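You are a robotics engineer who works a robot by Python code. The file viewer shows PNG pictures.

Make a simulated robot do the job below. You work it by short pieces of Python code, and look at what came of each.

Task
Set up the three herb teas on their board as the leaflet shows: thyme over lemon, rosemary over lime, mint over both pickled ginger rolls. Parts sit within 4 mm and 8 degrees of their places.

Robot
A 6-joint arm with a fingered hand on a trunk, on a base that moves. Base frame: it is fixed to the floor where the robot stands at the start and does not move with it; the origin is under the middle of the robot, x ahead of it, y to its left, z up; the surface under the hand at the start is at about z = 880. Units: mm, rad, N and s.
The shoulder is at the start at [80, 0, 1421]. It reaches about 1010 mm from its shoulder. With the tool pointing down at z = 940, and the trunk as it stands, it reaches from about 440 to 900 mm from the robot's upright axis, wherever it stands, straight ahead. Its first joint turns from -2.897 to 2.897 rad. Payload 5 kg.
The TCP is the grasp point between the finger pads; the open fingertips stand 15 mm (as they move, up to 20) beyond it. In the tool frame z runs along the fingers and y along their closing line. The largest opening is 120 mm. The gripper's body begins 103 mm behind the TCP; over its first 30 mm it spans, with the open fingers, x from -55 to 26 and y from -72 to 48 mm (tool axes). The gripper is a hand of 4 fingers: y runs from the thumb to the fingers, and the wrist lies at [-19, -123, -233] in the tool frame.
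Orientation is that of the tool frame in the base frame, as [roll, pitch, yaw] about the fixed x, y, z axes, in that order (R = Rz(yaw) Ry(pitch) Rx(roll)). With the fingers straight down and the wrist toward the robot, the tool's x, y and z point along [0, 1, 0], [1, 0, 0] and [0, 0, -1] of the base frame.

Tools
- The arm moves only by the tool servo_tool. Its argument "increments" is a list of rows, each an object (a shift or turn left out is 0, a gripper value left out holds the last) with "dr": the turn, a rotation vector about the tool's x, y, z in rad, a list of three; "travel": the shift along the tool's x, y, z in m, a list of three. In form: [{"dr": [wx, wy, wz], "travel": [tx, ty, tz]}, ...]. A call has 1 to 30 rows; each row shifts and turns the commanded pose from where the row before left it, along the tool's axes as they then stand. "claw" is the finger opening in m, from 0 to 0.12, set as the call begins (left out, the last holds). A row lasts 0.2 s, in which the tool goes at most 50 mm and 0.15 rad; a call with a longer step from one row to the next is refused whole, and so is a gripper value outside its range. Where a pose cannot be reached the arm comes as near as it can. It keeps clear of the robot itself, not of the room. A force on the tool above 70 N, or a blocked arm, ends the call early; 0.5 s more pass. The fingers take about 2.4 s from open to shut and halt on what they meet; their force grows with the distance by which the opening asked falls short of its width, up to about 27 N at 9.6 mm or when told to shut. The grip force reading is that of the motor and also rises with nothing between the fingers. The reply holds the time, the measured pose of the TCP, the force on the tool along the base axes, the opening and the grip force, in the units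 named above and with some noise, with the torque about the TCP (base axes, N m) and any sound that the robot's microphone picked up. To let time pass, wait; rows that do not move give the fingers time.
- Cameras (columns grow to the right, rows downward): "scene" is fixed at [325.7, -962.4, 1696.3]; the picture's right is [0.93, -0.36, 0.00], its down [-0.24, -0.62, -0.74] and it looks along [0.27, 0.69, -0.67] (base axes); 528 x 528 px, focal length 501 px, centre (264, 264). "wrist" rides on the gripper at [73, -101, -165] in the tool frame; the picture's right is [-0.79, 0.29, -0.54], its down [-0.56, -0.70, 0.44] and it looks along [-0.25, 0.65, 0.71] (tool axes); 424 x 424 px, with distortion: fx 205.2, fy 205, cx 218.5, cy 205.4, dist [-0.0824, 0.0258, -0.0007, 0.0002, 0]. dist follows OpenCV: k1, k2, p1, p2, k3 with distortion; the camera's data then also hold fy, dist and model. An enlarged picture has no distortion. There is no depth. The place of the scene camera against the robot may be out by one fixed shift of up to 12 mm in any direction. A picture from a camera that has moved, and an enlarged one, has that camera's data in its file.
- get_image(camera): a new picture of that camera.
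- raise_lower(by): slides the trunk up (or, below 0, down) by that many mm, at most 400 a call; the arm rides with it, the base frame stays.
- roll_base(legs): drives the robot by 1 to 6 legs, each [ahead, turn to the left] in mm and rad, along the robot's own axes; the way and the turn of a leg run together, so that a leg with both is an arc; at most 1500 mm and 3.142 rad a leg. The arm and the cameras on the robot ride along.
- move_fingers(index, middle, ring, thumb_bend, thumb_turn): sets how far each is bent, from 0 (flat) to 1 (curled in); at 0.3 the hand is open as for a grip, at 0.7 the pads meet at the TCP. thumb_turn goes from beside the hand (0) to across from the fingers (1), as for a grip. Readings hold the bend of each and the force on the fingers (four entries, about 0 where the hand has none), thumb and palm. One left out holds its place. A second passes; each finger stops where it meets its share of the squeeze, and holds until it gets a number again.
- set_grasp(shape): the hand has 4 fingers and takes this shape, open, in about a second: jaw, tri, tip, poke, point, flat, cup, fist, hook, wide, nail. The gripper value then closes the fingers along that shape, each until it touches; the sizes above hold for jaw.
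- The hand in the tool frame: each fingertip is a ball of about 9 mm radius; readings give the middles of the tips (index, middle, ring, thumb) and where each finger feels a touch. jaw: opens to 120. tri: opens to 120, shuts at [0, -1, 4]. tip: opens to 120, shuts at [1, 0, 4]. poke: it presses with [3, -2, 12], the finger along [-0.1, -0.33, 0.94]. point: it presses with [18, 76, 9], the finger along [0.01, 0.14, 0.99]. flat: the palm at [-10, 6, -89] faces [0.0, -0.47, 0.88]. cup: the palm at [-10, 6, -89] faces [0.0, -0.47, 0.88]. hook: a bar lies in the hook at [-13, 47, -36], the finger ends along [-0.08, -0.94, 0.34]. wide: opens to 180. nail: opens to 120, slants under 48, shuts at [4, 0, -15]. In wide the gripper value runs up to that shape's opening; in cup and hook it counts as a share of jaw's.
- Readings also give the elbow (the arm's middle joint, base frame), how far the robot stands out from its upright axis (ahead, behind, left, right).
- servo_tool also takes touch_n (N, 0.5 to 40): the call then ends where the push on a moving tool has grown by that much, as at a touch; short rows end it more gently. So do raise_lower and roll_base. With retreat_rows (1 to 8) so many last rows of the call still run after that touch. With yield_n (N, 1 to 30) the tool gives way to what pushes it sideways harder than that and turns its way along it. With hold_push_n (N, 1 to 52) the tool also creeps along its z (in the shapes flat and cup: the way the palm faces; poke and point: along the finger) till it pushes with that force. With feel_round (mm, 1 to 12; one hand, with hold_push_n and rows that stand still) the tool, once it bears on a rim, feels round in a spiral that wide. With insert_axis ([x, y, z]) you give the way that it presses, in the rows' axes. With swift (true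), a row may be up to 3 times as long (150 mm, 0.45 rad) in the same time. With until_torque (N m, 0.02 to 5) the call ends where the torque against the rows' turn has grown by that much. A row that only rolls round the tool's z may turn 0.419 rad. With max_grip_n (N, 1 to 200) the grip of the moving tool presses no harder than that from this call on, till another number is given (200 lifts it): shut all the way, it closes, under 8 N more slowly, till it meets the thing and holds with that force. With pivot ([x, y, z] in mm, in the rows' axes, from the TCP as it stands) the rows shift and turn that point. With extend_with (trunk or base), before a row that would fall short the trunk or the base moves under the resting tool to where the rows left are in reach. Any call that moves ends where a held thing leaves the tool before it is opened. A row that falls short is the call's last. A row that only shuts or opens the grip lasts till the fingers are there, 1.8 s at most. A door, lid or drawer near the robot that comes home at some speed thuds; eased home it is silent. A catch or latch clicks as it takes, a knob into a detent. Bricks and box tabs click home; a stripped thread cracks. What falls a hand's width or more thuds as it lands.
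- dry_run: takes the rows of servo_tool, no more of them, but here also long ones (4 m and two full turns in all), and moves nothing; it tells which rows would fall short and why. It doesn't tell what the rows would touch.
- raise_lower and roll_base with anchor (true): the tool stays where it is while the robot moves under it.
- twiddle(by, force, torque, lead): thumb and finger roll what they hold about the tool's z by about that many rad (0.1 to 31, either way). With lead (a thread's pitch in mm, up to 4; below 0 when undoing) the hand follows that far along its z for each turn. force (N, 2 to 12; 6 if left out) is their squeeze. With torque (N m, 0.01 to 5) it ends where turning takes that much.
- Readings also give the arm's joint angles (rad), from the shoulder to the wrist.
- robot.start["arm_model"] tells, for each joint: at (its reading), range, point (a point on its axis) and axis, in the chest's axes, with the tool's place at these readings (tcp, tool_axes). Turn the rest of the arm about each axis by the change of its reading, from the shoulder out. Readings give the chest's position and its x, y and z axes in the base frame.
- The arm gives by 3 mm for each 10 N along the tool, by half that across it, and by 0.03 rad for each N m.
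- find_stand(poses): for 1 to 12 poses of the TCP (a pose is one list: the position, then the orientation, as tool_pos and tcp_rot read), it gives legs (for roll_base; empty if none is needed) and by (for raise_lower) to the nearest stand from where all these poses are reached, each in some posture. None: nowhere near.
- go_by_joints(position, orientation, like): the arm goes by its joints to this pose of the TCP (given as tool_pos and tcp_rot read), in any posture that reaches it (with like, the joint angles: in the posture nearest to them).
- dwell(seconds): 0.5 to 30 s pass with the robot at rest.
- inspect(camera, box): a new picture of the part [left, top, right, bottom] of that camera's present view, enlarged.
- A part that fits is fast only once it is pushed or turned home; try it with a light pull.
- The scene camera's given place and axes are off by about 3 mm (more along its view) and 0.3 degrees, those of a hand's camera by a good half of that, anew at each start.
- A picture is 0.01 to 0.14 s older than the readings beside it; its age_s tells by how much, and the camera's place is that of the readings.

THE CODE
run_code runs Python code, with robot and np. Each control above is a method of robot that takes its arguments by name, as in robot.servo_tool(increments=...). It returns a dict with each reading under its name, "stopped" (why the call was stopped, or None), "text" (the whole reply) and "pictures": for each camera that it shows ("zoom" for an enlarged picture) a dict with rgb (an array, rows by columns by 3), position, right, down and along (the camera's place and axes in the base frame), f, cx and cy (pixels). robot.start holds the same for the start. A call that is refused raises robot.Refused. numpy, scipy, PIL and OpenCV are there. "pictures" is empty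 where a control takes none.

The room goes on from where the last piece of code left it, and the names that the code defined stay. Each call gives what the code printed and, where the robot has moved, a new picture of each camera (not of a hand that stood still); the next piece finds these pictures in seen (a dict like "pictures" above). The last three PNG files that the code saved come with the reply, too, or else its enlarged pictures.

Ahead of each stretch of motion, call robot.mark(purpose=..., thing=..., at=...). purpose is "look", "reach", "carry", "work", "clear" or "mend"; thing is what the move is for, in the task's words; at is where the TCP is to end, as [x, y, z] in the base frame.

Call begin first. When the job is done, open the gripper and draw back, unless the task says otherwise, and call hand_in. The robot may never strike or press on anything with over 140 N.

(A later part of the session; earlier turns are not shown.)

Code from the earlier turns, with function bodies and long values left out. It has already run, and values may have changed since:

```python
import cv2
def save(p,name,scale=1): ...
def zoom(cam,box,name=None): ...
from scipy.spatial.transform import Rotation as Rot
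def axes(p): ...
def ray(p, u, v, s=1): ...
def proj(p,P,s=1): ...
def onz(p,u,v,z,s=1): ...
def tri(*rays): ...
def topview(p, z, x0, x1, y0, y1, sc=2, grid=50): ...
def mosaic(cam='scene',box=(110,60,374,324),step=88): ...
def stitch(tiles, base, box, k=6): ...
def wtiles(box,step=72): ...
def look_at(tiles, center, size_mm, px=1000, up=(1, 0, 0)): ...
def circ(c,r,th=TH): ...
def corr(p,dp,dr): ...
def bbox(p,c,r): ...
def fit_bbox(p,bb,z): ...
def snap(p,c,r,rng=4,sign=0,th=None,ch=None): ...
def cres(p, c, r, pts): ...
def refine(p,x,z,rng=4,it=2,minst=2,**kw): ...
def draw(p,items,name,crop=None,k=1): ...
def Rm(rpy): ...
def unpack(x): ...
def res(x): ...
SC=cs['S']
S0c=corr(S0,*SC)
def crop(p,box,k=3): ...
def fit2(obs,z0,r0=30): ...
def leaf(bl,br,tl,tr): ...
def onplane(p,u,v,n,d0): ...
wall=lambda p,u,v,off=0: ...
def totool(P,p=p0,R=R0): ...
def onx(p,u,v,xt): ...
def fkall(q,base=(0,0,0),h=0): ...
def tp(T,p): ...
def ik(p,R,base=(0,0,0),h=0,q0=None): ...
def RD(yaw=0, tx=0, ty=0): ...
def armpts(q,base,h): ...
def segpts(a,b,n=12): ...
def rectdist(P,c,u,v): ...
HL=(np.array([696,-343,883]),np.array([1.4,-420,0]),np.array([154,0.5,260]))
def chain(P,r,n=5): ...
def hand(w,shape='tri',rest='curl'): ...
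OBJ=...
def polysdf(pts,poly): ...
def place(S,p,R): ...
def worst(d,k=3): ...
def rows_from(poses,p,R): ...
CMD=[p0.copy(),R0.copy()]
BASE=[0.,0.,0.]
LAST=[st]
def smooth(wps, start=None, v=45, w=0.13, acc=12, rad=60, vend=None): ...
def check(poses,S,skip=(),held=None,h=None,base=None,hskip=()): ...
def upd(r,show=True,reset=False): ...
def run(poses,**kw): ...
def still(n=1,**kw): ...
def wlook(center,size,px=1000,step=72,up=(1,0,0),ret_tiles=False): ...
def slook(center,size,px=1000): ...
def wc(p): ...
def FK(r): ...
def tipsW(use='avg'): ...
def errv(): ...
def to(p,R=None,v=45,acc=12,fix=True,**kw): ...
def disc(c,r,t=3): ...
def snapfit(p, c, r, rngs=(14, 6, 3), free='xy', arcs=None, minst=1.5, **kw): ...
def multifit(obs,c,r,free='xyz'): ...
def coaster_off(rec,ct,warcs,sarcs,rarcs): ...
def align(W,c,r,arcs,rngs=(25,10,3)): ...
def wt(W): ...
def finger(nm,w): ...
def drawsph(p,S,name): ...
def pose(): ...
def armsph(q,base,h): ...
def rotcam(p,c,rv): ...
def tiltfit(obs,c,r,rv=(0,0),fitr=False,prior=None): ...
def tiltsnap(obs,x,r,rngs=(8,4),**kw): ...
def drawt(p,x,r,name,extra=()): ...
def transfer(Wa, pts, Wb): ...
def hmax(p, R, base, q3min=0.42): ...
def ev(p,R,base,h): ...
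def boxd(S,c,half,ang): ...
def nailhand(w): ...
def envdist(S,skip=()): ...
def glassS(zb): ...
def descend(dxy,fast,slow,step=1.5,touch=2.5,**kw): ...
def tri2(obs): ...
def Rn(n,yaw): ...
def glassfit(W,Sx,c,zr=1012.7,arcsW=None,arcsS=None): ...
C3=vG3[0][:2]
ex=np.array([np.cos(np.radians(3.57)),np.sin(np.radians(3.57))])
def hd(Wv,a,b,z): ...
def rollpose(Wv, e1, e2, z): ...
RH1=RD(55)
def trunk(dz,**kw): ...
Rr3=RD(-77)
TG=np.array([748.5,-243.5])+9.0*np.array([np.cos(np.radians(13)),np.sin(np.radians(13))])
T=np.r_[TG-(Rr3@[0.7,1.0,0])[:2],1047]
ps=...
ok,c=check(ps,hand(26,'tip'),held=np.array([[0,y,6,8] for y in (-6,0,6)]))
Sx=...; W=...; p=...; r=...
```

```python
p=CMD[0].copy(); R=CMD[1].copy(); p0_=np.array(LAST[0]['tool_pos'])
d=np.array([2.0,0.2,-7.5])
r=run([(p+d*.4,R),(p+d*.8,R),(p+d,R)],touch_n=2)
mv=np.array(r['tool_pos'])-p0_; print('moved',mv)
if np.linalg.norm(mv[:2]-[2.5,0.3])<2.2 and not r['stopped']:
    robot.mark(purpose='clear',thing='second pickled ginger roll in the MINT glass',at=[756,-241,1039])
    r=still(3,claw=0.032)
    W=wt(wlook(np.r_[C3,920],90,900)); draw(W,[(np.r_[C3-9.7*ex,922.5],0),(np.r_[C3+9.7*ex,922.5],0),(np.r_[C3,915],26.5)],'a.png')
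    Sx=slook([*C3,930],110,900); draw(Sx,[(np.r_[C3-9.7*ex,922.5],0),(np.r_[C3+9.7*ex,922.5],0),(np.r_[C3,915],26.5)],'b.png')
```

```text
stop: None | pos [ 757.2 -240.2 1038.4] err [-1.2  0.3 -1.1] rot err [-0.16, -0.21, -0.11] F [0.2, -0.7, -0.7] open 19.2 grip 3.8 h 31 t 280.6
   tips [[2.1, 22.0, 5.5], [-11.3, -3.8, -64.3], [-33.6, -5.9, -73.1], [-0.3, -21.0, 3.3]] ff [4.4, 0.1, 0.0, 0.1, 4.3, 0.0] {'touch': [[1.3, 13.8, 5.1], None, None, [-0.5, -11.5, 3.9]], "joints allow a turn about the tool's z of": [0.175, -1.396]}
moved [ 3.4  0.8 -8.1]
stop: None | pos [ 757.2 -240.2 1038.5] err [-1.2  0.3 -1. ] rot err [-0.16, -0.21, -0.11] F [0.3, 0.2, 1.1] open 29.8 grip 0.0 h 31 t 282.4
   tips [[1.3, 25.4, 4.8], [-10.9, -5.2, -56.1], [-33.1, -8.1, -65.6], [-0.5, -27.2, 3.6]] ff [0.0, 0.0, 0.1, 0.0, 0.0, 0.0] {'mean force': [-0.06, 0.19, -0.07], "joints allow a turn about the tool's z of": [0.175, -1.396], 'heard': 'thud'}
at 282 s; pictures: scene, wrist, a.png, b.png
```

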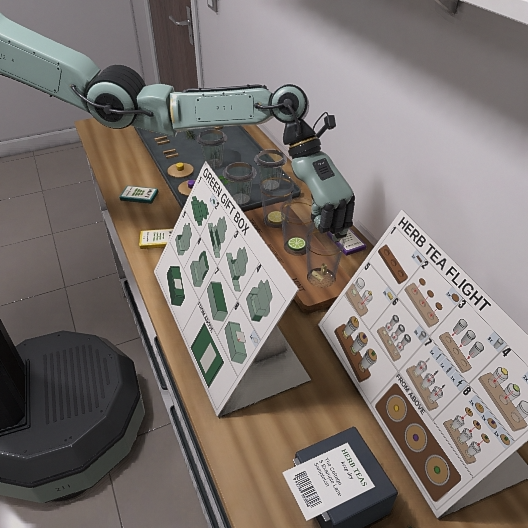

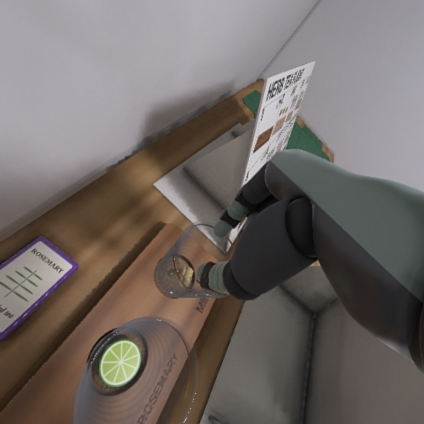

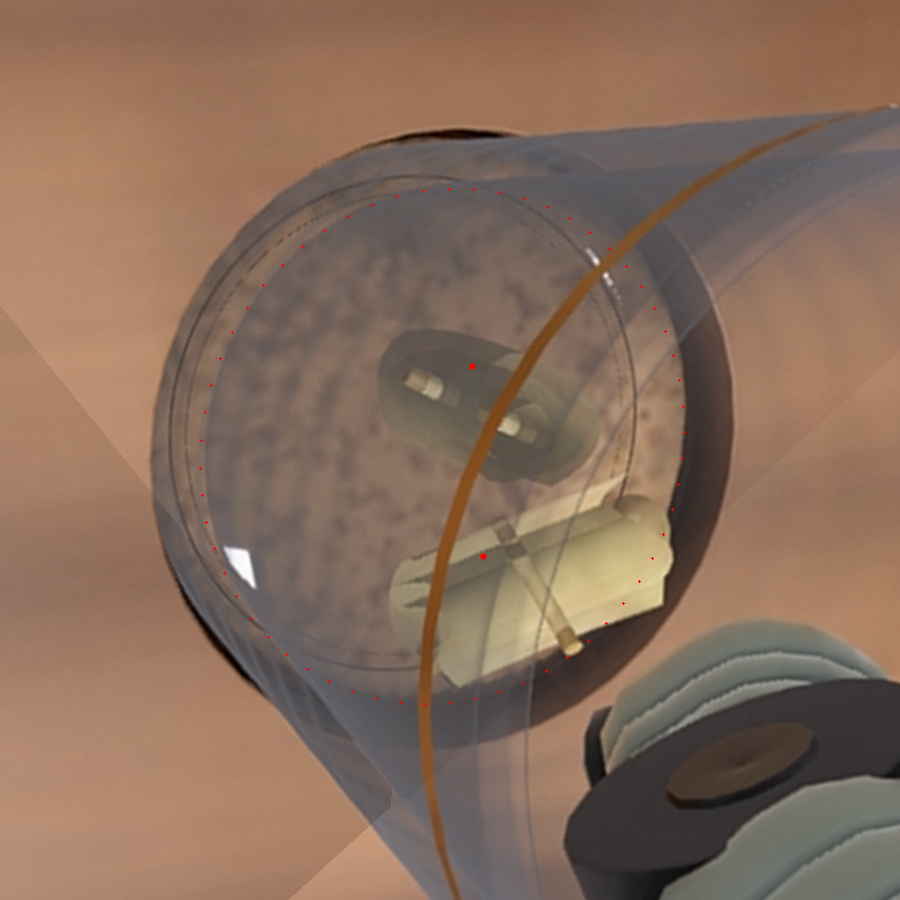

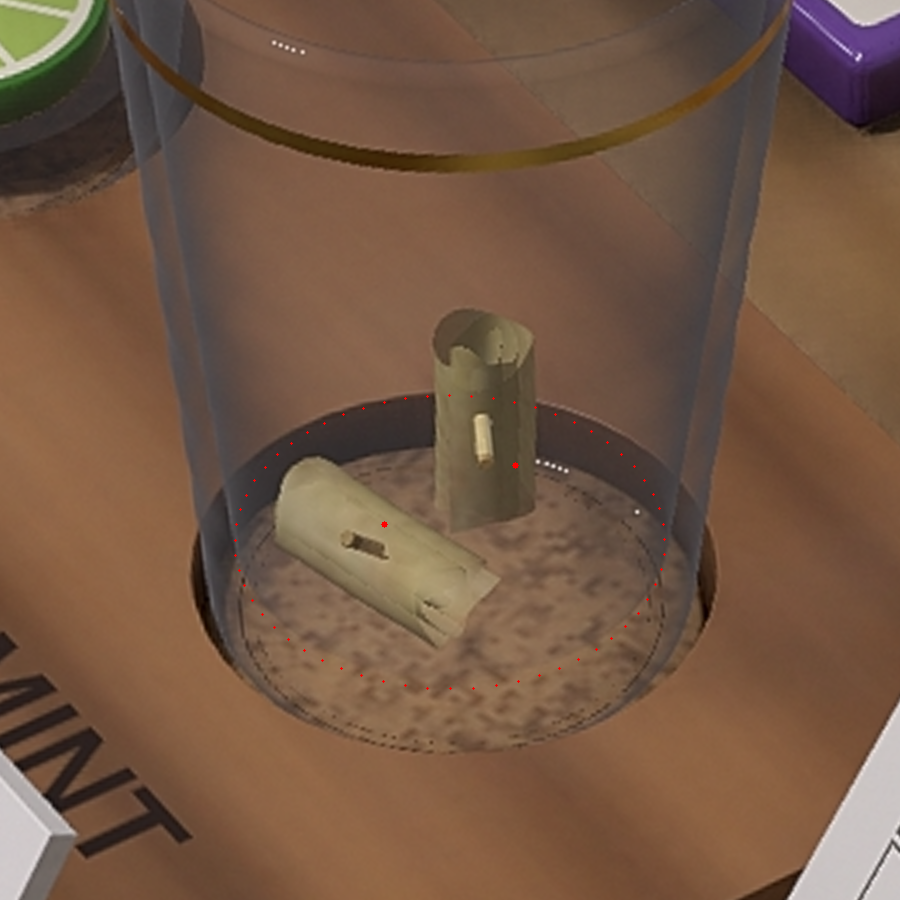

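```python
print('roll2 pick ends',tri2([(W,(408,374)),(Sx,(483,418))]),tri2([(W,(535,437)),(Sx,(485,458))]))
print('roll2 top',tri2([(W,(540,428)),(Sx,(484,338))]),'base',tri2([(W,(432,382)),(Sx,(487,505))]))
print('roll1 pick',tri2([(W,(573,648)),(Sx,(347,540))]))
for z_ in (922,923): print(rollpose(W,((395,563),(632,497)),((452,686),(663,604)),z_), rollpose(Sx,((325,459),(490,568)),((280,542),(440,648)),z_))
print(snapfit(W,[*C3,904.0],25.3,rngs=(14,8))[::2])
for h in [31,0,-30]:
    print(h,[(y,ev([748.5,-243.5,1003],RD(y),BASE,h)) for y in (-75,-60,-45,-30,-15,0,10)])
```

```text
roll2 pick ends (array([ 758. , -234.8,  924.4]), 0.1) (array([ 751.8, -246. ,  929.5]), 0.1)
roll2 top (array([ 755.1, -240.4,  943.3]), 0.3) base (array([ 755.4, -240.7,  915.7]), 0.3)
roll1 pick (array([ 730.1, -250.2,  929.3]), 0.2)
(array([ 735. , -249.7,  922. ]), np.float64(102.6), np.float64(25.30356071931753)) (array([ 736.4, -247.6,  922. ]), np.float64(105.9), np.float64(27.67246988776893))
(array([ 735.3, -249.2,  923. ]), np.float64(102.6), np.float64(25.21391171733521)) (array([ 735.9, -248.5,  923. ]), np.float64(105.9), np.float64(27.63638850843656))
(array([ 749.1, -241.9,  904. ,   25.3]), (55, 180, 0.72))
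31 [(-75, '0.64/-1.19/36'), (-60, '0.80/-1.14/27'), (-45, '0.86/-1.10/27'), (-30, '0.83/-1.07/32'), (-15, '0.71/-1.07/40'), (0, '0.39/-1.02/54'), (10, 'X')]
0 [(-75, '0.74/-1.27/20'), (-60, '0.88/-1.22/14'), (-45, '0.93/-1.18/17'), (-30, '0.90/-1.16/23'), (-15, '0.80/-1.15/31'), (0, '0.56/-1.14/43'), (10, 'X')]
-30 [(-75, '0.81/-1.34/5'), (-60, '0.93/-1.29/2'), (-45, '0.98/-1.25/7'), (-30, '0.96/-1.23/14'), (-15, '0.86/-1.22/22'), (0, '0.65/-1.22/34'), (10, '0.31/-1.15/44')]
at 282 s; pictures: none, as the robot has not moved
```

```python
def leafview(u0,u1,v0,v1,px=1100):
    o,a,b=HL; ua=a/np.linalg.norm(a); ub=b/np.linalg.norm(b)
    gx,gy=np.meshgrid(np.linspace(u0,u1,px),np.linspace(v1,v0,int(px*(v1-v0)/(u1-u0))))
    Pp=(o+gx[...,None]*ua+gy[...,None]*ub).reshape(-1,3)
    uv=proj(S0c,Pp); lo=uv.min(0)-2; hi=uv.max(0)+2; out=np.zeros(gx.shape+(3,),np.uint8)
    for y0 in range(int(lo[1]),int(hi[1]),70):
        for x0 in range(int(lo[0]),int(hi[0]),70):
            x0=min(x0,528-84); y0_=min(y0,528-84)
            t=corr(zoom('scene',[x0,y0_,x0+84,y0_+84]),*SC)
            q=proj(t,Pp).reshape(gx.shape+(2,)).astype(np.float32); m=(q>3).all(-1)&(q<t['rgb'].shape[0]-4).all(-1)
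            out[m]=cv2.remap(t['rgb'],q[...,0],q[...,1],cv2.INTER_CUBIC)[m]
    return out
save(leafview(205,315,90,185),'a.png'); save(leafview(305,415,90,185),'b.png'); save(leafview(0,130,0,105),'c.png')
```

```text
at 282 s; pictures: a.png, b.png, c.png
```

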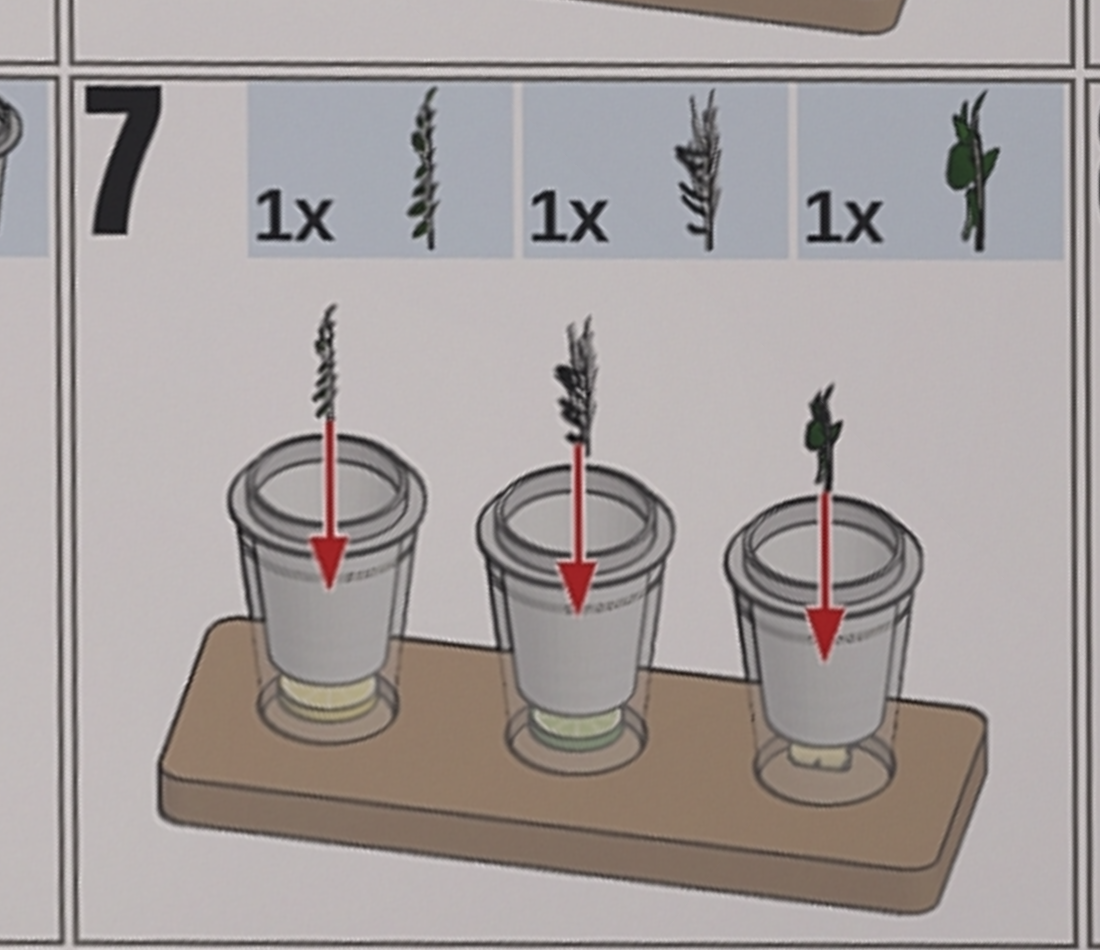

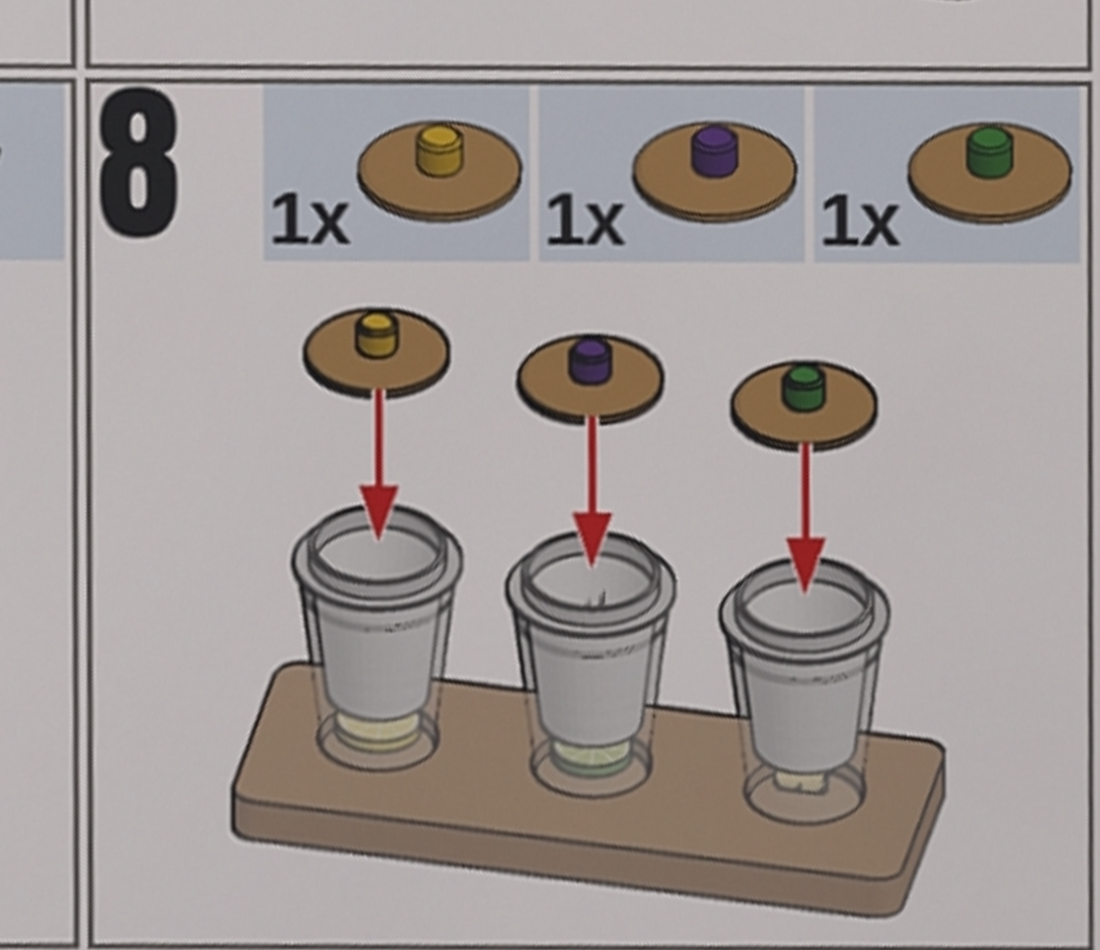

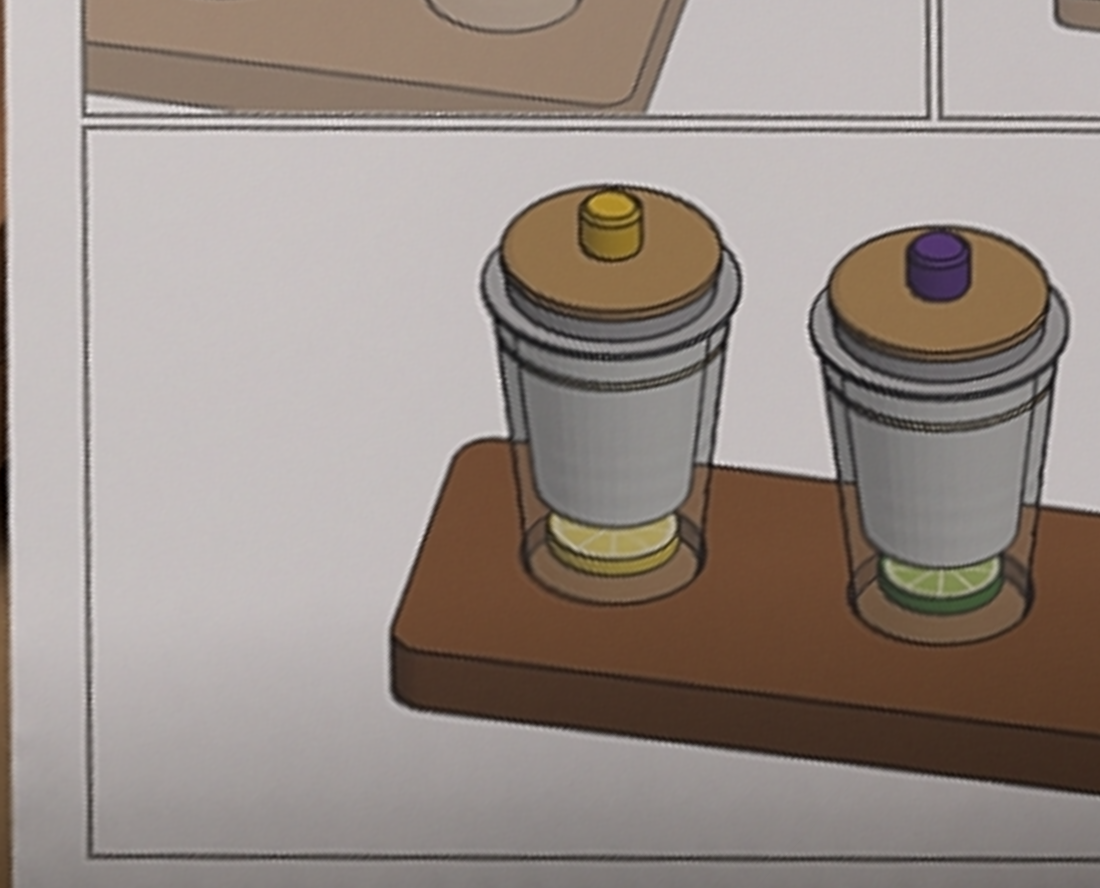

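```python
import time
def simrolls(gfun,Tend,mu,x0,R0_,dt=0.003,roll_f=0.1,its=14,Rc_=7.8,Lh=12.75):
    N_=len(mu); x=x0.copy(); Rt=R0_.copy(); v=np.zeros((N_,2,3)); w=np.zeros((N_,2,3))
    Ia=Rc_**2/2; It=Rc_**2/4+Lh**2/3; Z_=np.array([0,0,1.])
    nz=lambda a:a/np.maximum(np.linalg.norm(a,axis=-1,keepdims=True),1e-9)
    dot=lambda a,b:(a*b).sum(-1,keepdims=True)
    lam=None
    for it in range(int(Tend/dt)):
        g=gfun(it*dt); v+=g[:,None]*dt
        a=Rt[...,2]; Iinv=np.eye(3)/It+(1/Ia-1/It)*a[...,:,None]*a[...,None,:]
        Pc=[];Nn=[];D=[];Bi=[]
        for b in (0,1):
            ab=a[:,b]
            for s in (-1,1):
                c=x[:,b]+s*Lh*ab; dn=nz(-Z_+dot(Z_,ab)*ab+1e-3*Rt[:,b,:,0]); lat=np.cross(ab,dn)
                for cs,sn in ((1,0),(-.5,.866),(-.5,-.866)):
                    p=c+Rc_*(cs*dn+sn*lat); Pc.append(p); Nn.append(np.broadcast_to(Z_,p.shape)); D.append(p[:,2]); Bi.append((b,-1))
                for sg in (-1,1):
                    p=c+sg*Rc_*lat
                    for k in range(3):
                        n=nz(p*[1,1,0])-0.11*Z_; p=c+Rc_*nz(n-dot(n,ab)*ab)
                    Pc.append(p); Nn.append(-nz(n)); D.append(26.7+0.11*p[:,2]-np.hypot(p[:,0],p[:,1])); Bi.append((b,-1))
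        def sdf(p,b):
            r=p-x[:,b]; t=dot(r,a[:,b]); rv=r-t*a[:,b]; rr=np.linalg.norm(rv,axis=-1,keepdims=True); d1=rr-Rc_; d2=np.abs(t)-Lh
            out=(d1>0)&(d2>0); n=np.where(out,nz(nz(rv)*d1+np.sign(t)*a[:,b]*d2),np.where(d1>d2,nz(rv),np.sign(t)*a[:,b]))
            return np.where(out,np.hypot(d1,d2),np.maximum(d1,d2))[:,0],n
        for b in (0,1):
            ab=a[:,b]
            for s in (-1,1):
                c=x[:,b]+s*Lh*ab; p=c
                for k in range(3):
                    d,n=sdf(p,1-b); p=c+Rc_*nz(-n+dot(n,ab)*ab+1e-6)
                d,n=sdf(p,1-b); Pc.append(p); Nn.append(n); D.append(d); Bi.append((b,1-b))
        r=x[:,0]-x[:,1]; bb=dot(a[:,0],a[:,1]); t0=(bb*dot(a[:,1],r)-dot(a[:,0],r))/np.maximum(1-bb*bb,1e-3); t1=dot(a[:,1],r)+bb*t0
        dv=r+t0*a[:,0]-t1*a[:,1]; n=nz(dv); okk=((np.abs(t0)<Lh)&(np.abs(t1)<Lh))[:,0]
        Pc.append(x[:,0]+t0*a[:,0]-Rc_*n); Nn.append(n); D.append(np.where(okk,np.linalg.norm(dv,axis=-1)-2*Rc_,9)); Bi.append((0,1))
        Pc=np.stack(Pc,1); Nn=np.stack(Nn,1); D=np.stack(D,1); sg=np.zeros((len(Bi),2))
        for i,(p_,q_) in enumerate(Bi):
            sg[i,p_]=1
            if q_>=0: sg[i,q_]=-1
        K=8; sel=np.argsort(D,1)[:,:K]; tk=lambda A_:np.take_along_axis(A_,sel[...,None],1)
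        Pc=tk(Pc); Nn=tk(Nn); Dk=np.take_along_axis(D,sel,1); S_=sg[sel]
        t1=nz(np.cross(Nn,[.3,.5,.8])); F_=np.stack([Nn,t1,np.cross(Nn,t1)],2)
        rr=Pc[:,:,None]-x[:,None]; Jl=S_[:,:,None,:,None]*F_[:,:,:,None,:]; Ja=np.cross(rr[:,:,None],Jl)
        J=np.concatenate([Jl,Ja],-1).reshape(N_,K,3,12); MJ=np.concatenate([Jl,np.einsum('nbij,nkcbj->nkcbi',Iinv,Ja)],-1).reshape(N_,K,3,12)
        Ad=(J*MJ).sum(-1); At=Ad[...,1:].sum(-1); u=np.concatenate([v,w],-1).reshape(N_,12)
        if lam is None: lam=np.zeros((N_,len(Bi),3))
        L_=np.einsum('nkcj,nkj->nkc',F_,tk(lam))*0.9*(Dk<0.3)[...,None]; u+=np.einsum('nkc,nkcj->nj',L_,MJ)
        bias=np.where(Dk>0,Dk/dt,0.2*np.minimum(Dk+0.05,0)/dt)
        for _ in range(its//2):
            for k in range(K):
                vr=np.einsum('ncj,nj->nc',J[:,k],u); ln=np.maximum(L_[:,k,0]-(vr[:,0]+bias[:,k])/Ad[:,k,0],0)
                lt=L_[:,k,1:]-vr[:,1:]/At[:,k,None]; m_=np.hypot(lt[:,0],lt[:,1])+1e-9; lt*=np.minimum(1,mu*ln/m_)[:,None]
                new=np.c_[ln,lt]; u+=np.einsum('nc,ncj->nj',new-L_[:,k],MJ[:,k]); L_[:,k]=new
        lam[:]=0; np.put_along_axis(lam,sel[...,None],np.einsum('nkc,nkcj->nkj',L_,F_),1)
        u=u.reshape(N_,2,6); v=u[...,:3].copy(); w=u[...,3:].copy()
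        wn=np.linalg.norm(w,axis=-1,keepdims=True); w*=np.maximum(0,1-roll_f*9810/Ia*dt/np.maximum(wn,1e-9))
        x+=v*dt; Rt=Rot.from_rotvec((w*dt).reshape(-1,3)).as_matrix().reshape(N_,2,3,3)@Rt
    return x,Rt
def init_rolls(N_,rng):
    x0=np.zeros((N_,2,3)); x0[:,0]=[-14.1,-2.7,7.8]; x0[:,1]=[7,0.8,12.75]; x0[...,:2]+=rng.normal(0,0.5,(N_,2,2))
    R0_=np.zeros((N_,2,3,3)); R0_[:,0]=Rot.from_euler('x',-90,degrees=True).as_matrix(); R0_[:,1]=np.eye(3); return x0,R0_
def gtilt(al,be): al=np.radians(al); be=np.radians(be); return 9810*np.c_[np.sin(al)*np.cos(be),np.sin(al)*np.sin(be),-np.cos(al)*np.ones_like(be)]
rng=np.random.default_rng(0)
betas=np.arange(0,360,30.); mus=[0.4,0.55,0.7,0.85,1.0]; rep=2
BB,MM,_r=[a.ravel() for a in np.meshgrid(betas,mus,range(rep),indexing='ij')]
t0=time.time()
x,Rt=simrolls(lambda t:gtilt(np.interp(t,[0,1,1.3,2.3,2.6],[0,40,40,0,0])*np.ones_like(BB),BB),2.6,MM,*init_rolls(len(BB),rng))
print(time.time()-t0)
el=np.degrees(np.arcsin(np.abs(Rt[...,2,2]))).max(1).reshape(len(betas),-1)
for b,e in zip(betas,el): print(b,e.round().astype(int))
```

```text
7.1826090812683105
0.0 [90 90 90 90 90 90 90 90 90 90]
30.0 [90 90 90 90 90 90 85 85 84 87]
60.0 [90 90 90 90 57 59 59 58 59 77]
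90.0 [90 90 90 90 44 43 43 42 40 39]
120.0 [90 90 90 90 35 33 37 34 37 36]
150.0 [90 90 90 90 37 35 42 52 40 53]
180.0 [90 90 52 56 46 47 45 53 58 90]
210.0 [90 90 90 90 39 39 39 39 38 39]
240.0 [90 90 90 90 34 32 33 31 32 31]
270.0 [90 90 90 90 35 38 39 38 38 38]
300.0 [90 90 90 90 58 58 55 59 55 56]
330.0 [90 90 90 90 90 90 58 56 58 54]
at 282 s; pictures: none, as the robot has not moved
```

```python
mus=[0.4,0.55,0.7,0.85,1.0]; rep=2
def report(names,x,Rt):
    el=np.degrees(np.arcsin(np.abs(Rt[...,2,2]))).max(1).reshape(len(names),-1)
    for b,e in zip(names,el): print(b,e.round().astype(int),(e<8).mean())
cases=[(al,b0,sw) for al in (38,50) for b0 in (90,270) for sw in (-360,-180,180,360)]
C_=np.array([[*c,m] for c in cases for m in mus for _ in range(rep)])
def gf(t):
    al=np.interp(t,[0,0.8,3.0,3.8],[0,1,1,0])*C_[:,0]; be=C_[:,1]+C_[:,2]*np.clip((t-0.8)/2.2,0,1); return gtilt(al,be)
x,Rt=simrolls(gf,4.2,C_[:,3],*init_rolls(len(C_),rng)); report(cases,x,Rt)
cases=[(a_,be) for a_ in (0.6,0.8,1.0,1.3) for be in (0,45,90,135)]
C_=np.array([[*c,m] for c in cases for m in mus for _ in range(rep)])
def gf(t):
    a_=C_[:,0]*9810*np.sin(2*np.pi*2.5*t)*np.interp(t,[0,0.2,1.6,2.0],[0,1,1,0]); be=np.radians(C_[:,1]); return np.c_[a_*np.cos(be),a_*np.sin(be),-9810+0*a_]
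x,Rt=simrolls(gf,2.6,C_[:,2],*init_rolls(len(C_),rng)); report(cases,x,Rt)
```

```text
(38, 90, -360) [59 40 90 47  0  0 52 90 18 16] 0.2
(38, 90, -180) [90 90 90 90 32 29 26 26 20 22] 0.0
(38, 90, 180) [ 0  0 90 90 47 44 30 31 27 28] 0.2
(38, 90, 360) [ 0  0 90 90  0  0  1 19 24 21] 0.5
(38, 270, -360) [90  0 90 90  0 27 26 13 14 16] 0.2
(38, 270, -180) [40  0 90 90 47 49 59 57 36 40] 0.1
(38, 270, 180) [90 90 90 90 32 32 54 55 33 22] 0.0
(38, 270, 360) [40 59 44 44  0  0  0 19 20 18] 0.3
(50, 90, -360) [90 90 52 50 36 39 33 22 58 66] 0.0
(50, 90, -180) [90 90 90 90 90 90 29  0 42 61] 0.1
(50, 90, 180) [90 90  0  0 90 90 44 39 32 33] 0.2
(50, 90, 360) [90 90 90  5 90 90 89 26 54 55] 0.1
(50, 270, -360) [90 90 90 90 90 90 89 90 90 59] 0.0
(50, 270, -180) [90 90  0  0 90 90 46 58 35 43] 0.2
(50, 270, 180) [90 90 90 90 90 90  0 81 77 90] 0.1
(50, 270, 360) [90 90 51 53 41 33 49  0 90  0] 0.2
(0.6, 0) [90 90  0  9  0 90 90 90 90 90] 0.2
(0.6, 45) [90 90 90  0 22  0 90 90 90  9] 0.2
(0.6, 90) [90 90 90 90 90 90 90 90 90 90] 0.0
(0.6, 135) [90 90 90 90 90 90 90 90 22  0] 0.1
(0.8, 0) [90 90 90  0 11  0  0  9 18 12] 0.3
(0.8, 45) [0 0 0 0 0 0 0 0 0 0] 1.0
(0.8, 90) [ 0 90 90 90 90  0  0  0  0 32] 0.5
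(0.8, 135) [ 0  0  0  0  0  0  7 16  0 15] 0.8
(1.0, 0) [ 0  0  0  0 44  0 37  0 23  0] 0.7
(1.0, 45) [ 0 34  0 21  0  0  0  0 90  0] 0.7
(1.0, 90) [ 0 22  0  0 41 37  0  0  0 27] 0.6
(1.0, 135) [ 0  0  0  0  0  0  0 33  0  0] 0.9
(1.3, 0) [ 0  0  0  0  0  0 29  0 11  0] 0.8
(1.3, 45) [ 0  0  0 19  0  0  0  0  0  0] 0.9
(1.3, 90) [32 22  0  0 39 11 90 22  0 23] 0.3
(1.3, 135) [ 0  0  0  0  0  0 37  0 33  0] 0.8
at 282 s; pictures: none, as the robot has not moved
```

```python
Rs=RD(-31); dsh=Rs[:,1]; GLS2=glassS(100)
for h in (31,100):
  for c in ([700,-60,1150],[720,-100,1150],[710,-80,1150],[720,-140,1150]):
    c=np.array(c,float); out=[]
    for s in (-80,0,80):
        p=c+s*dsh; d=envdist(np.vstack([place(hand(74,'tri'),p,Rs),place(GLS2,p,Rs)]),('G3',))
        out.append((ev(p,Rs,BASE,h),worst(d,1)))
    print(h,c,out)
print(worst(envdist(place(hand(104,'tri'),np.array([748.6,-243.3,1000]),Rs),('G3',)),3), worst(envdist(place(hand(120,'tri'),np.array([748.6,-243.3,1055]),Rs)),3))
```

```text
31 [ 700.  -60. 1150.] [('1.99/-1.90/115', [('G1', 41.5)]), ('1.70/-1.75/110', [('G1', 23.7)]), ('1.36/-1.56/92', [('G2', 20.9)])]
31 [ 720. -100. 1150.] [('1.87/-1.83/121', [('G1', 36.2)]), ('1.56/-1.67/96', [('G2', 20.9)]), ('1.17/-1.46/91', [('G2', 21.5)])]
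31 [ 710.  -80. 1150.] [('1.93/-1.87/119', [('G1', 36.8)]), ('1.63/-1.71/102', [('G2', 22.9)]), ('1.27/-1.52/90', [('G2', 20.9)])]
31 [ 720. -140. 1150.] [('1.81/-1.80/116', [('G2', 35.2)]), ('1.48/-1.63/91', [('G2', 20.9)]), ('1.06/-1.40/96', [('G2', 24.6)])]
100 [ 700.  -60. 1150.] [('1.94/-1.73/115', [('G1', 41.5)]), ('1.65/-1.60/136', [('G1', 23.7)]), ('1.30/-1.43/119', [('G2', 20.9)])]
100 [ 720. -100. 1150.] [('1.82/-1.67/121', [('G1', 36.2)]), ('1.51/-1.52/123', [('G2', 20.9)]), ('1.11/-1.33/102', [('G2', 21.5)])]
100 [ 710.  -80. 1150.] [('1.88/-1.70/119', [('G1', 36.8)]), ('1.58/-1.56/129', [('G2', 22.9)]), ('1.21/-1.38/111', [('G2', 20.9)])]
100 [ 720. -140. 1150.] [('1.75/-1.64/119', [('G2', 35.2)]), ('1.43/-1.48/120', [('G2', 20.9)]), ('0.99/-1.26/104', [('G2', 24.6)])]
[('herb', 39.3), ('G2', 40.3), ('gift', 60.6)] [('G3', 27.3), ('herb', 38.3), ('G2', 50.4)]
at 282 s; pictures: none, as the robot has not moved
```

```python
robot.mark(purpose='mend',thing='standing ginger roll in the MINT glass',at=[748.6,-243.3,1002])
cg=np.array([748.6,-243.3])
ps=smooth([(CMD[0]+[-2,-1,14],RD(-70)),([*cg,1058],Rs)],v=30,acc=10,rad=10)
r=run(ps)
upd(robot.set_grasp(shape='tri'))
e=errv(); print(e)
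ps=smooth([(np.r_[cg-e[:2]*0.7,1003],Rs)],v=25)
print(check(ps,hand(108,'tri'),skip=('G3',)))
r=run(ps,claw=0.104)
if not r['stopped'] and np.linalg.norm(np.array(r['tool_pos'])[:2]-cg)<3.5:
    r=still(1,claw=0.06,max_grip_n=22)
    Sx=slook([*C3,970],200,900); save(Sx,'b.png')
```

```text
stop: None | pos [ 747.6 -243.4 1056.9] err [-1.  -0.1 -1.1] rot err [0.22, 0.04, -0.1] F [0.9, -0.3, -0.2] open 29.8 grip 0.0 h 31 t 284.6
   tips [[1.3, 25.4, 4.8], [-10.9, -5.2, -56.1], [-33.1, -8.1, -65.6], [-0.5, -27.2, 3.6]] ff [0.0, 0.0, 0.0, 0.0, 0.0, 0.1] {"joints allow a turn about the tool's z of": [1.047, -0.698]}
stop: None | pos [ 747.9 -243.1 1056.8] err [-0.7  0.2 -1.2] rot err [0.22, 0.04, -0.16] F [-0.2, -2.1, -0.7] open 111.1 grip 0.1 h 31 t 285.5
   tips [[9.9, 66.2, 4.7], [-11.5, 62.4, 4.8], [-33.1, -8.1, -65.6], [-0.2, -69.3, 2.0]] ff [0.0, 0.0, 0.0, 0.1, 0.1, 0.0] {}
[-0.7  0.2 -1.2]
rows 4 ikerr 0.0 q3min 0.83 q5max 1.19 dq 0.05 [('arm-gift', 32.2), ('herb', 38.3), ('G2', 40.4), ('gift', 62.7)]
(np.True_, np.float64(32.21377311280483))
stop: None | pos [ 747.5 -243.2 1003.3] err [-1.6  0.2  0.3] rot err [0.22, 0.04, -0.16] F [-0.8, -0.5, 0.2] open 102.3 grip 0.0 h 31 t 286.9
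   tips [[11.4, 58.9, 4.9], [-10.4, 60.8, 3.3], [-33.1, -8.1, -65.6], [0.9, -62.6, 3.6]] ff [0.0, 0.0, 0.0, 0.0, 0.1, 0.0] {"joints allow a turn about the tool's z of": [0.873, -0.524]}
stop: None | pos [ 747.4 -243.5 1003.2] err [-1.7 -0.1  0.2] rot err [0.22, 0.04, -0.16] F [0.2, -0.8, -0.6] open 72.0 grip 22.1 h 31 t 288.4
   tips [[11.7, 46.4, 5.0], [-11.3, 45.9, 4.6], [-32.5, -7.7, -72.2], [-0.1, -46.2, 3.8]] ff [11.8, 9.5, 0.0, 0.0, 20.9, 0.0] {'mean force': [-0.05, -0.17, -0.23], 'touch': [[10.8, 39.4, 3.7], [-8.7, 40.1, 3.6], None, [0.0, -38.9, 3.3]], "joints allow a turn about the tool's z of": [0.873, -0.524]}
at 288 s; pictures: scene, wrist, b.png
```

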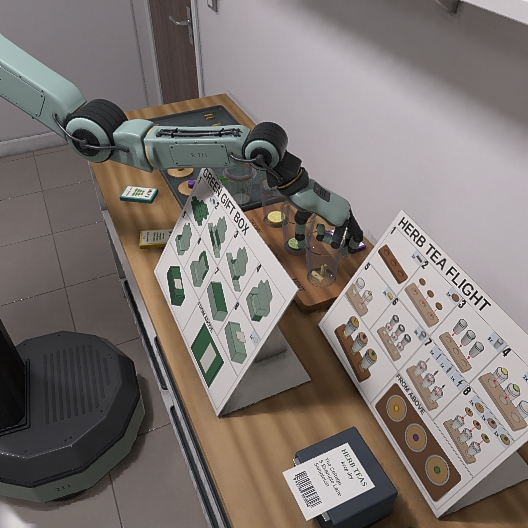

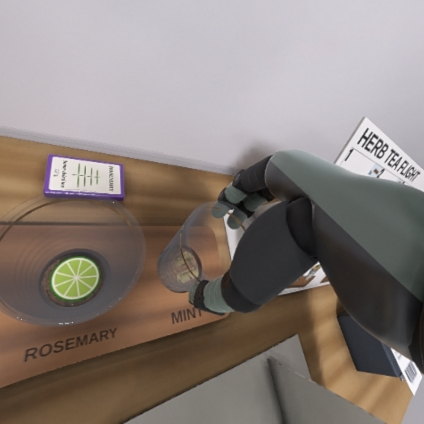

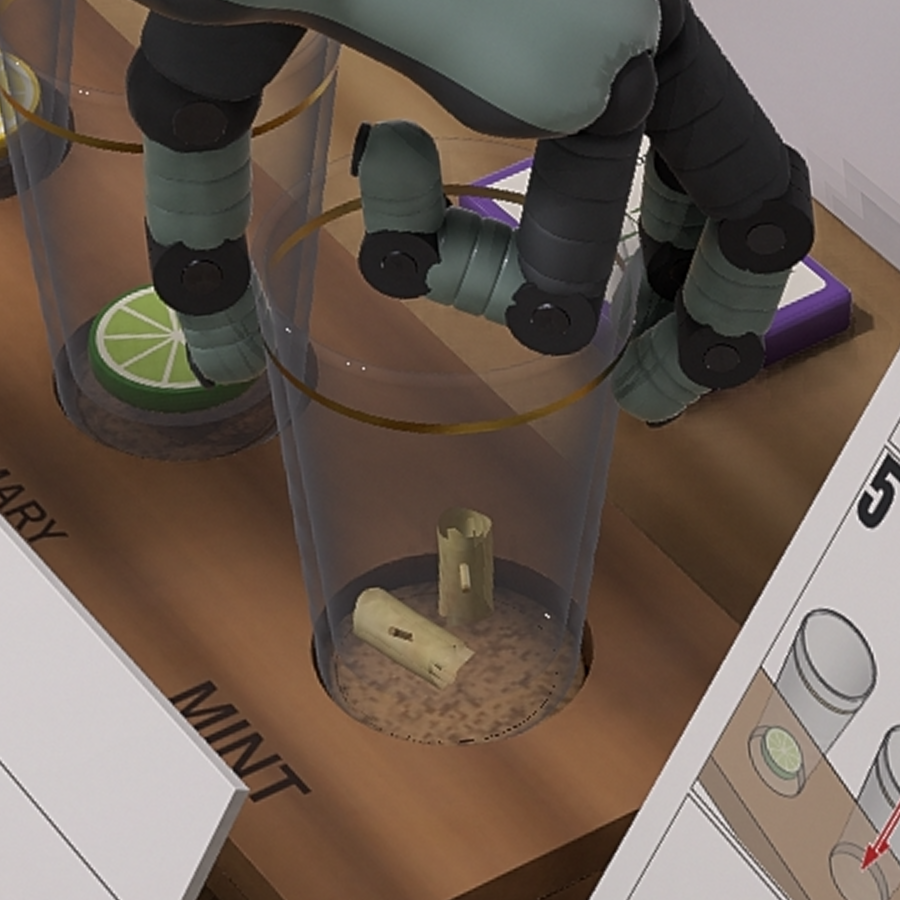

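```python
p=CMD[0].copy(); cs_=np.array([718,-100,1168.])
ps=smooth([(np.r_[p[:2],1168],Rs),(cs_,Rs)],rad=35,v=40,acc=10)
del OBJ['G3']
ok,c=check(ps[2:],hand(74,'tri'),held=GLS2)
r=run(ps) if ok and c>8 else None
def shake(A,n):
    rows=[{'travel':[0,A/2000,0]}]+[{'travel':[0,(-1)**(i+1)*A/1000,0]} for i in range(2*n-1)]+[{'travel':[0,A/2000,0]}]
    return rows
rows=shake(130,3)
print(robot.dry_run(increments=rows)['text'])
```

```text
rows 10 ikerr 0.0 q3min 0.94 q5max 1.71 dq 0.14 [('held-G2', 36.9), ('held-board', 38.9), ('herb', 44.8), ('held-G1', 48.0)]
stop: None | pos [ 717.1 -101.2 1168.8] err [-0.9 -1.2  0.8] rot err [0.22, 0.04, -0.16] F [0.4, 0.4, -3.3] open 68.2 grip 21.6 h 30 t 291.8
   tips [[11.7, 46.4, 5.0], [-12.8, 40.8, 3.9], [-32.8, -4.7, -78.2], [-0.3, -45.3, 3.7]] ff [13.5, 6.7, 0.0, 0.1, 19.5, 0.1] {'touch': [[11.1, 41.1, 4.1], [-9.4, 35.2, 4.2], None, [0.4, -38.2, 2.9]], "joints allow a turn about the tool's z of": [1.222, -1.745]}
every row is in reach
fingertips at the last pose, as now bent (base frame): [[763.0, -114.0, 1163.0], [746.0, -132.0, 1164.0], [696.0, -127.0, 1246.0], [679.0, -78.0, 1165.0]]
at 292 s; pictures: scene, wrist
```

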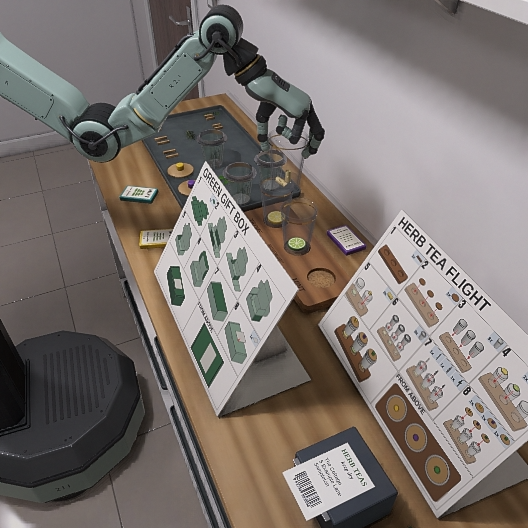

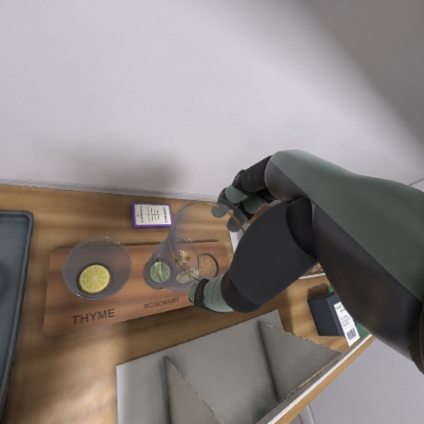

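```python
p=np.array(LAST[0]['tool_pos']); R=Rm(LAST[0]['tcp_rot'])
W=wt(wlook(p+R@[0,0,45],200,1000)); draw(W,[(p+R@[0,0,100],29),(p+R@[0,0,-9],41)],'a.png')
Sx=slook(p+R@[0,0,35],200,900); draw(Sx,[(p+R@[0,0,99],29),(p+R@[0,0,-10],41)],'b.png')
```

```text
at 292 s; pictures: a.png, b.png
```

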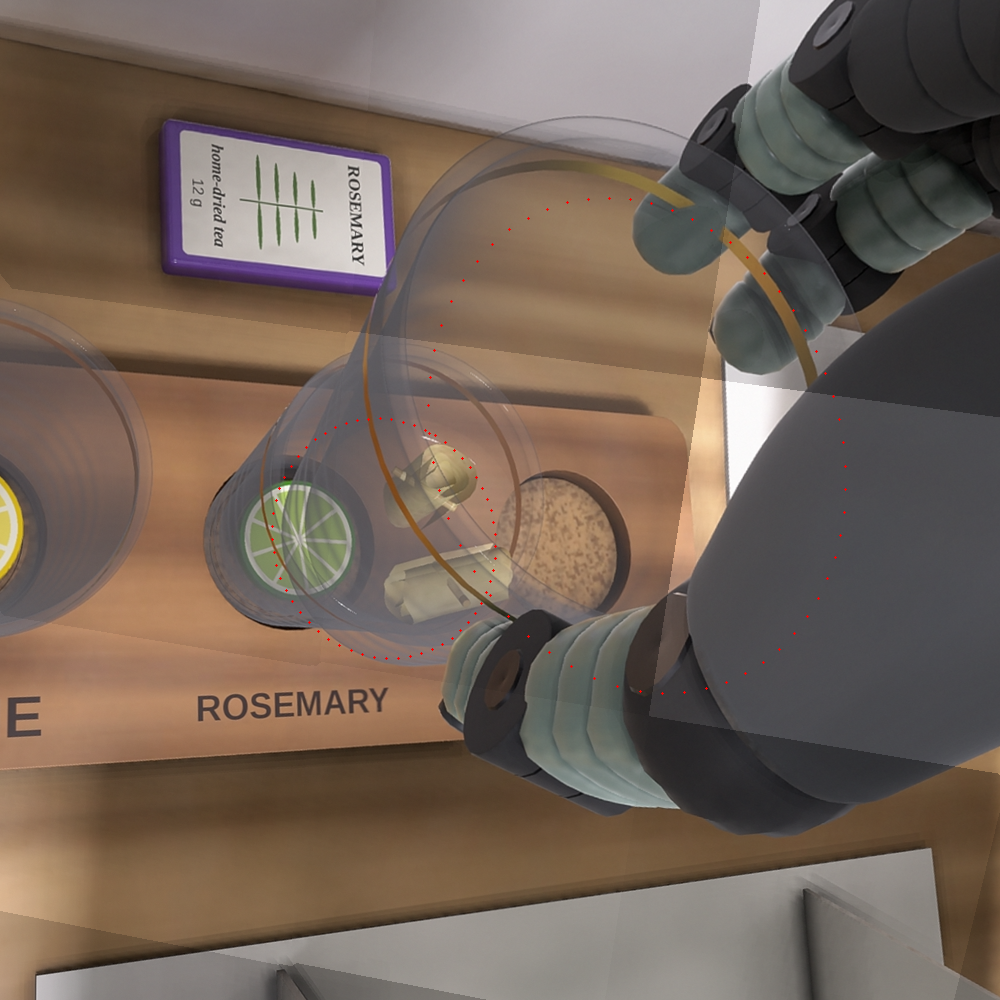

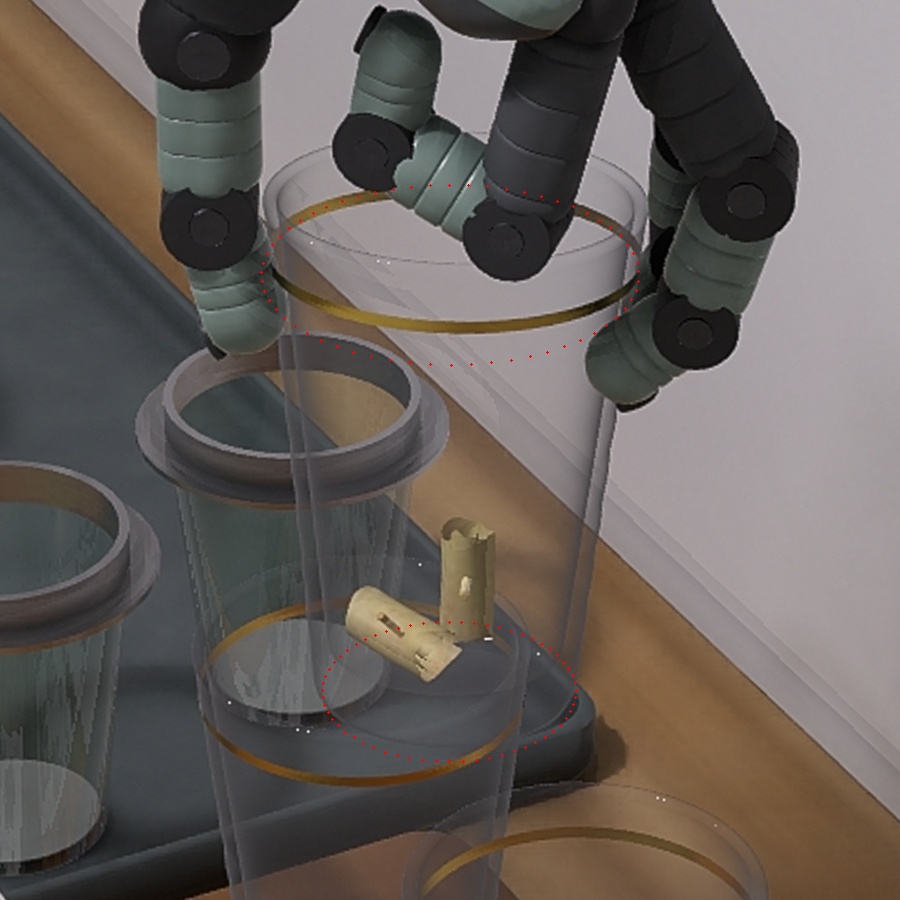

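```python
def glasspose(W,Sx,p,R,x0=None):
    x=np.r_[p+R@[8,0,-9.5],0,0] if x0 is None else x0
    return x
r=still(3,claw=0.06,max_grip_n=8)
p=np.array(LAST[0]['tool_pos']); R=Rm(LAST[0]['tcp_rot'])
W=wt(wlook(p+R@[0,0,45],200,1000)); draw(W,[(p+R@[0,0,100],29),(p+R@[0,0,-9],41)],'a.png')
Sx=slook(p+R@[0,0,35],200,900); draw(Sx,[(p+R@[0,0,99],29),(p+R@[0,0,-10],41)],'b.png')
```

```text
stop: None | pos [ 717.1 -101.2 1168.6] err [-0.9 -1.2  0.6] rot err [0.22, 0.04, -0.16] F [0.0, -0.4, -2.7] open 72.0 grip 8.8 h 30 t 292.8
   tips [[10.1, 47.4, 4.6], [-11.4, 43.4, 5.1], [-32.8, -4.7, -78.2], [0.5, -45.0, 4.5]] ff [6.8, 2.3, 0.0, 0.0, 8.0, 0.0] {'mean force': [0.09, -0.04, -2.66], 'touch': [[9.8, 40.7, 3.5], [-7.6, 36.2, 4.2], None, [1.7, -38.5, 2.7]], "joints allow a turn about the tool's z of": [1.222, -1.745]}
at 293 s; pictures: scene, wrist, a.png, b.png
```

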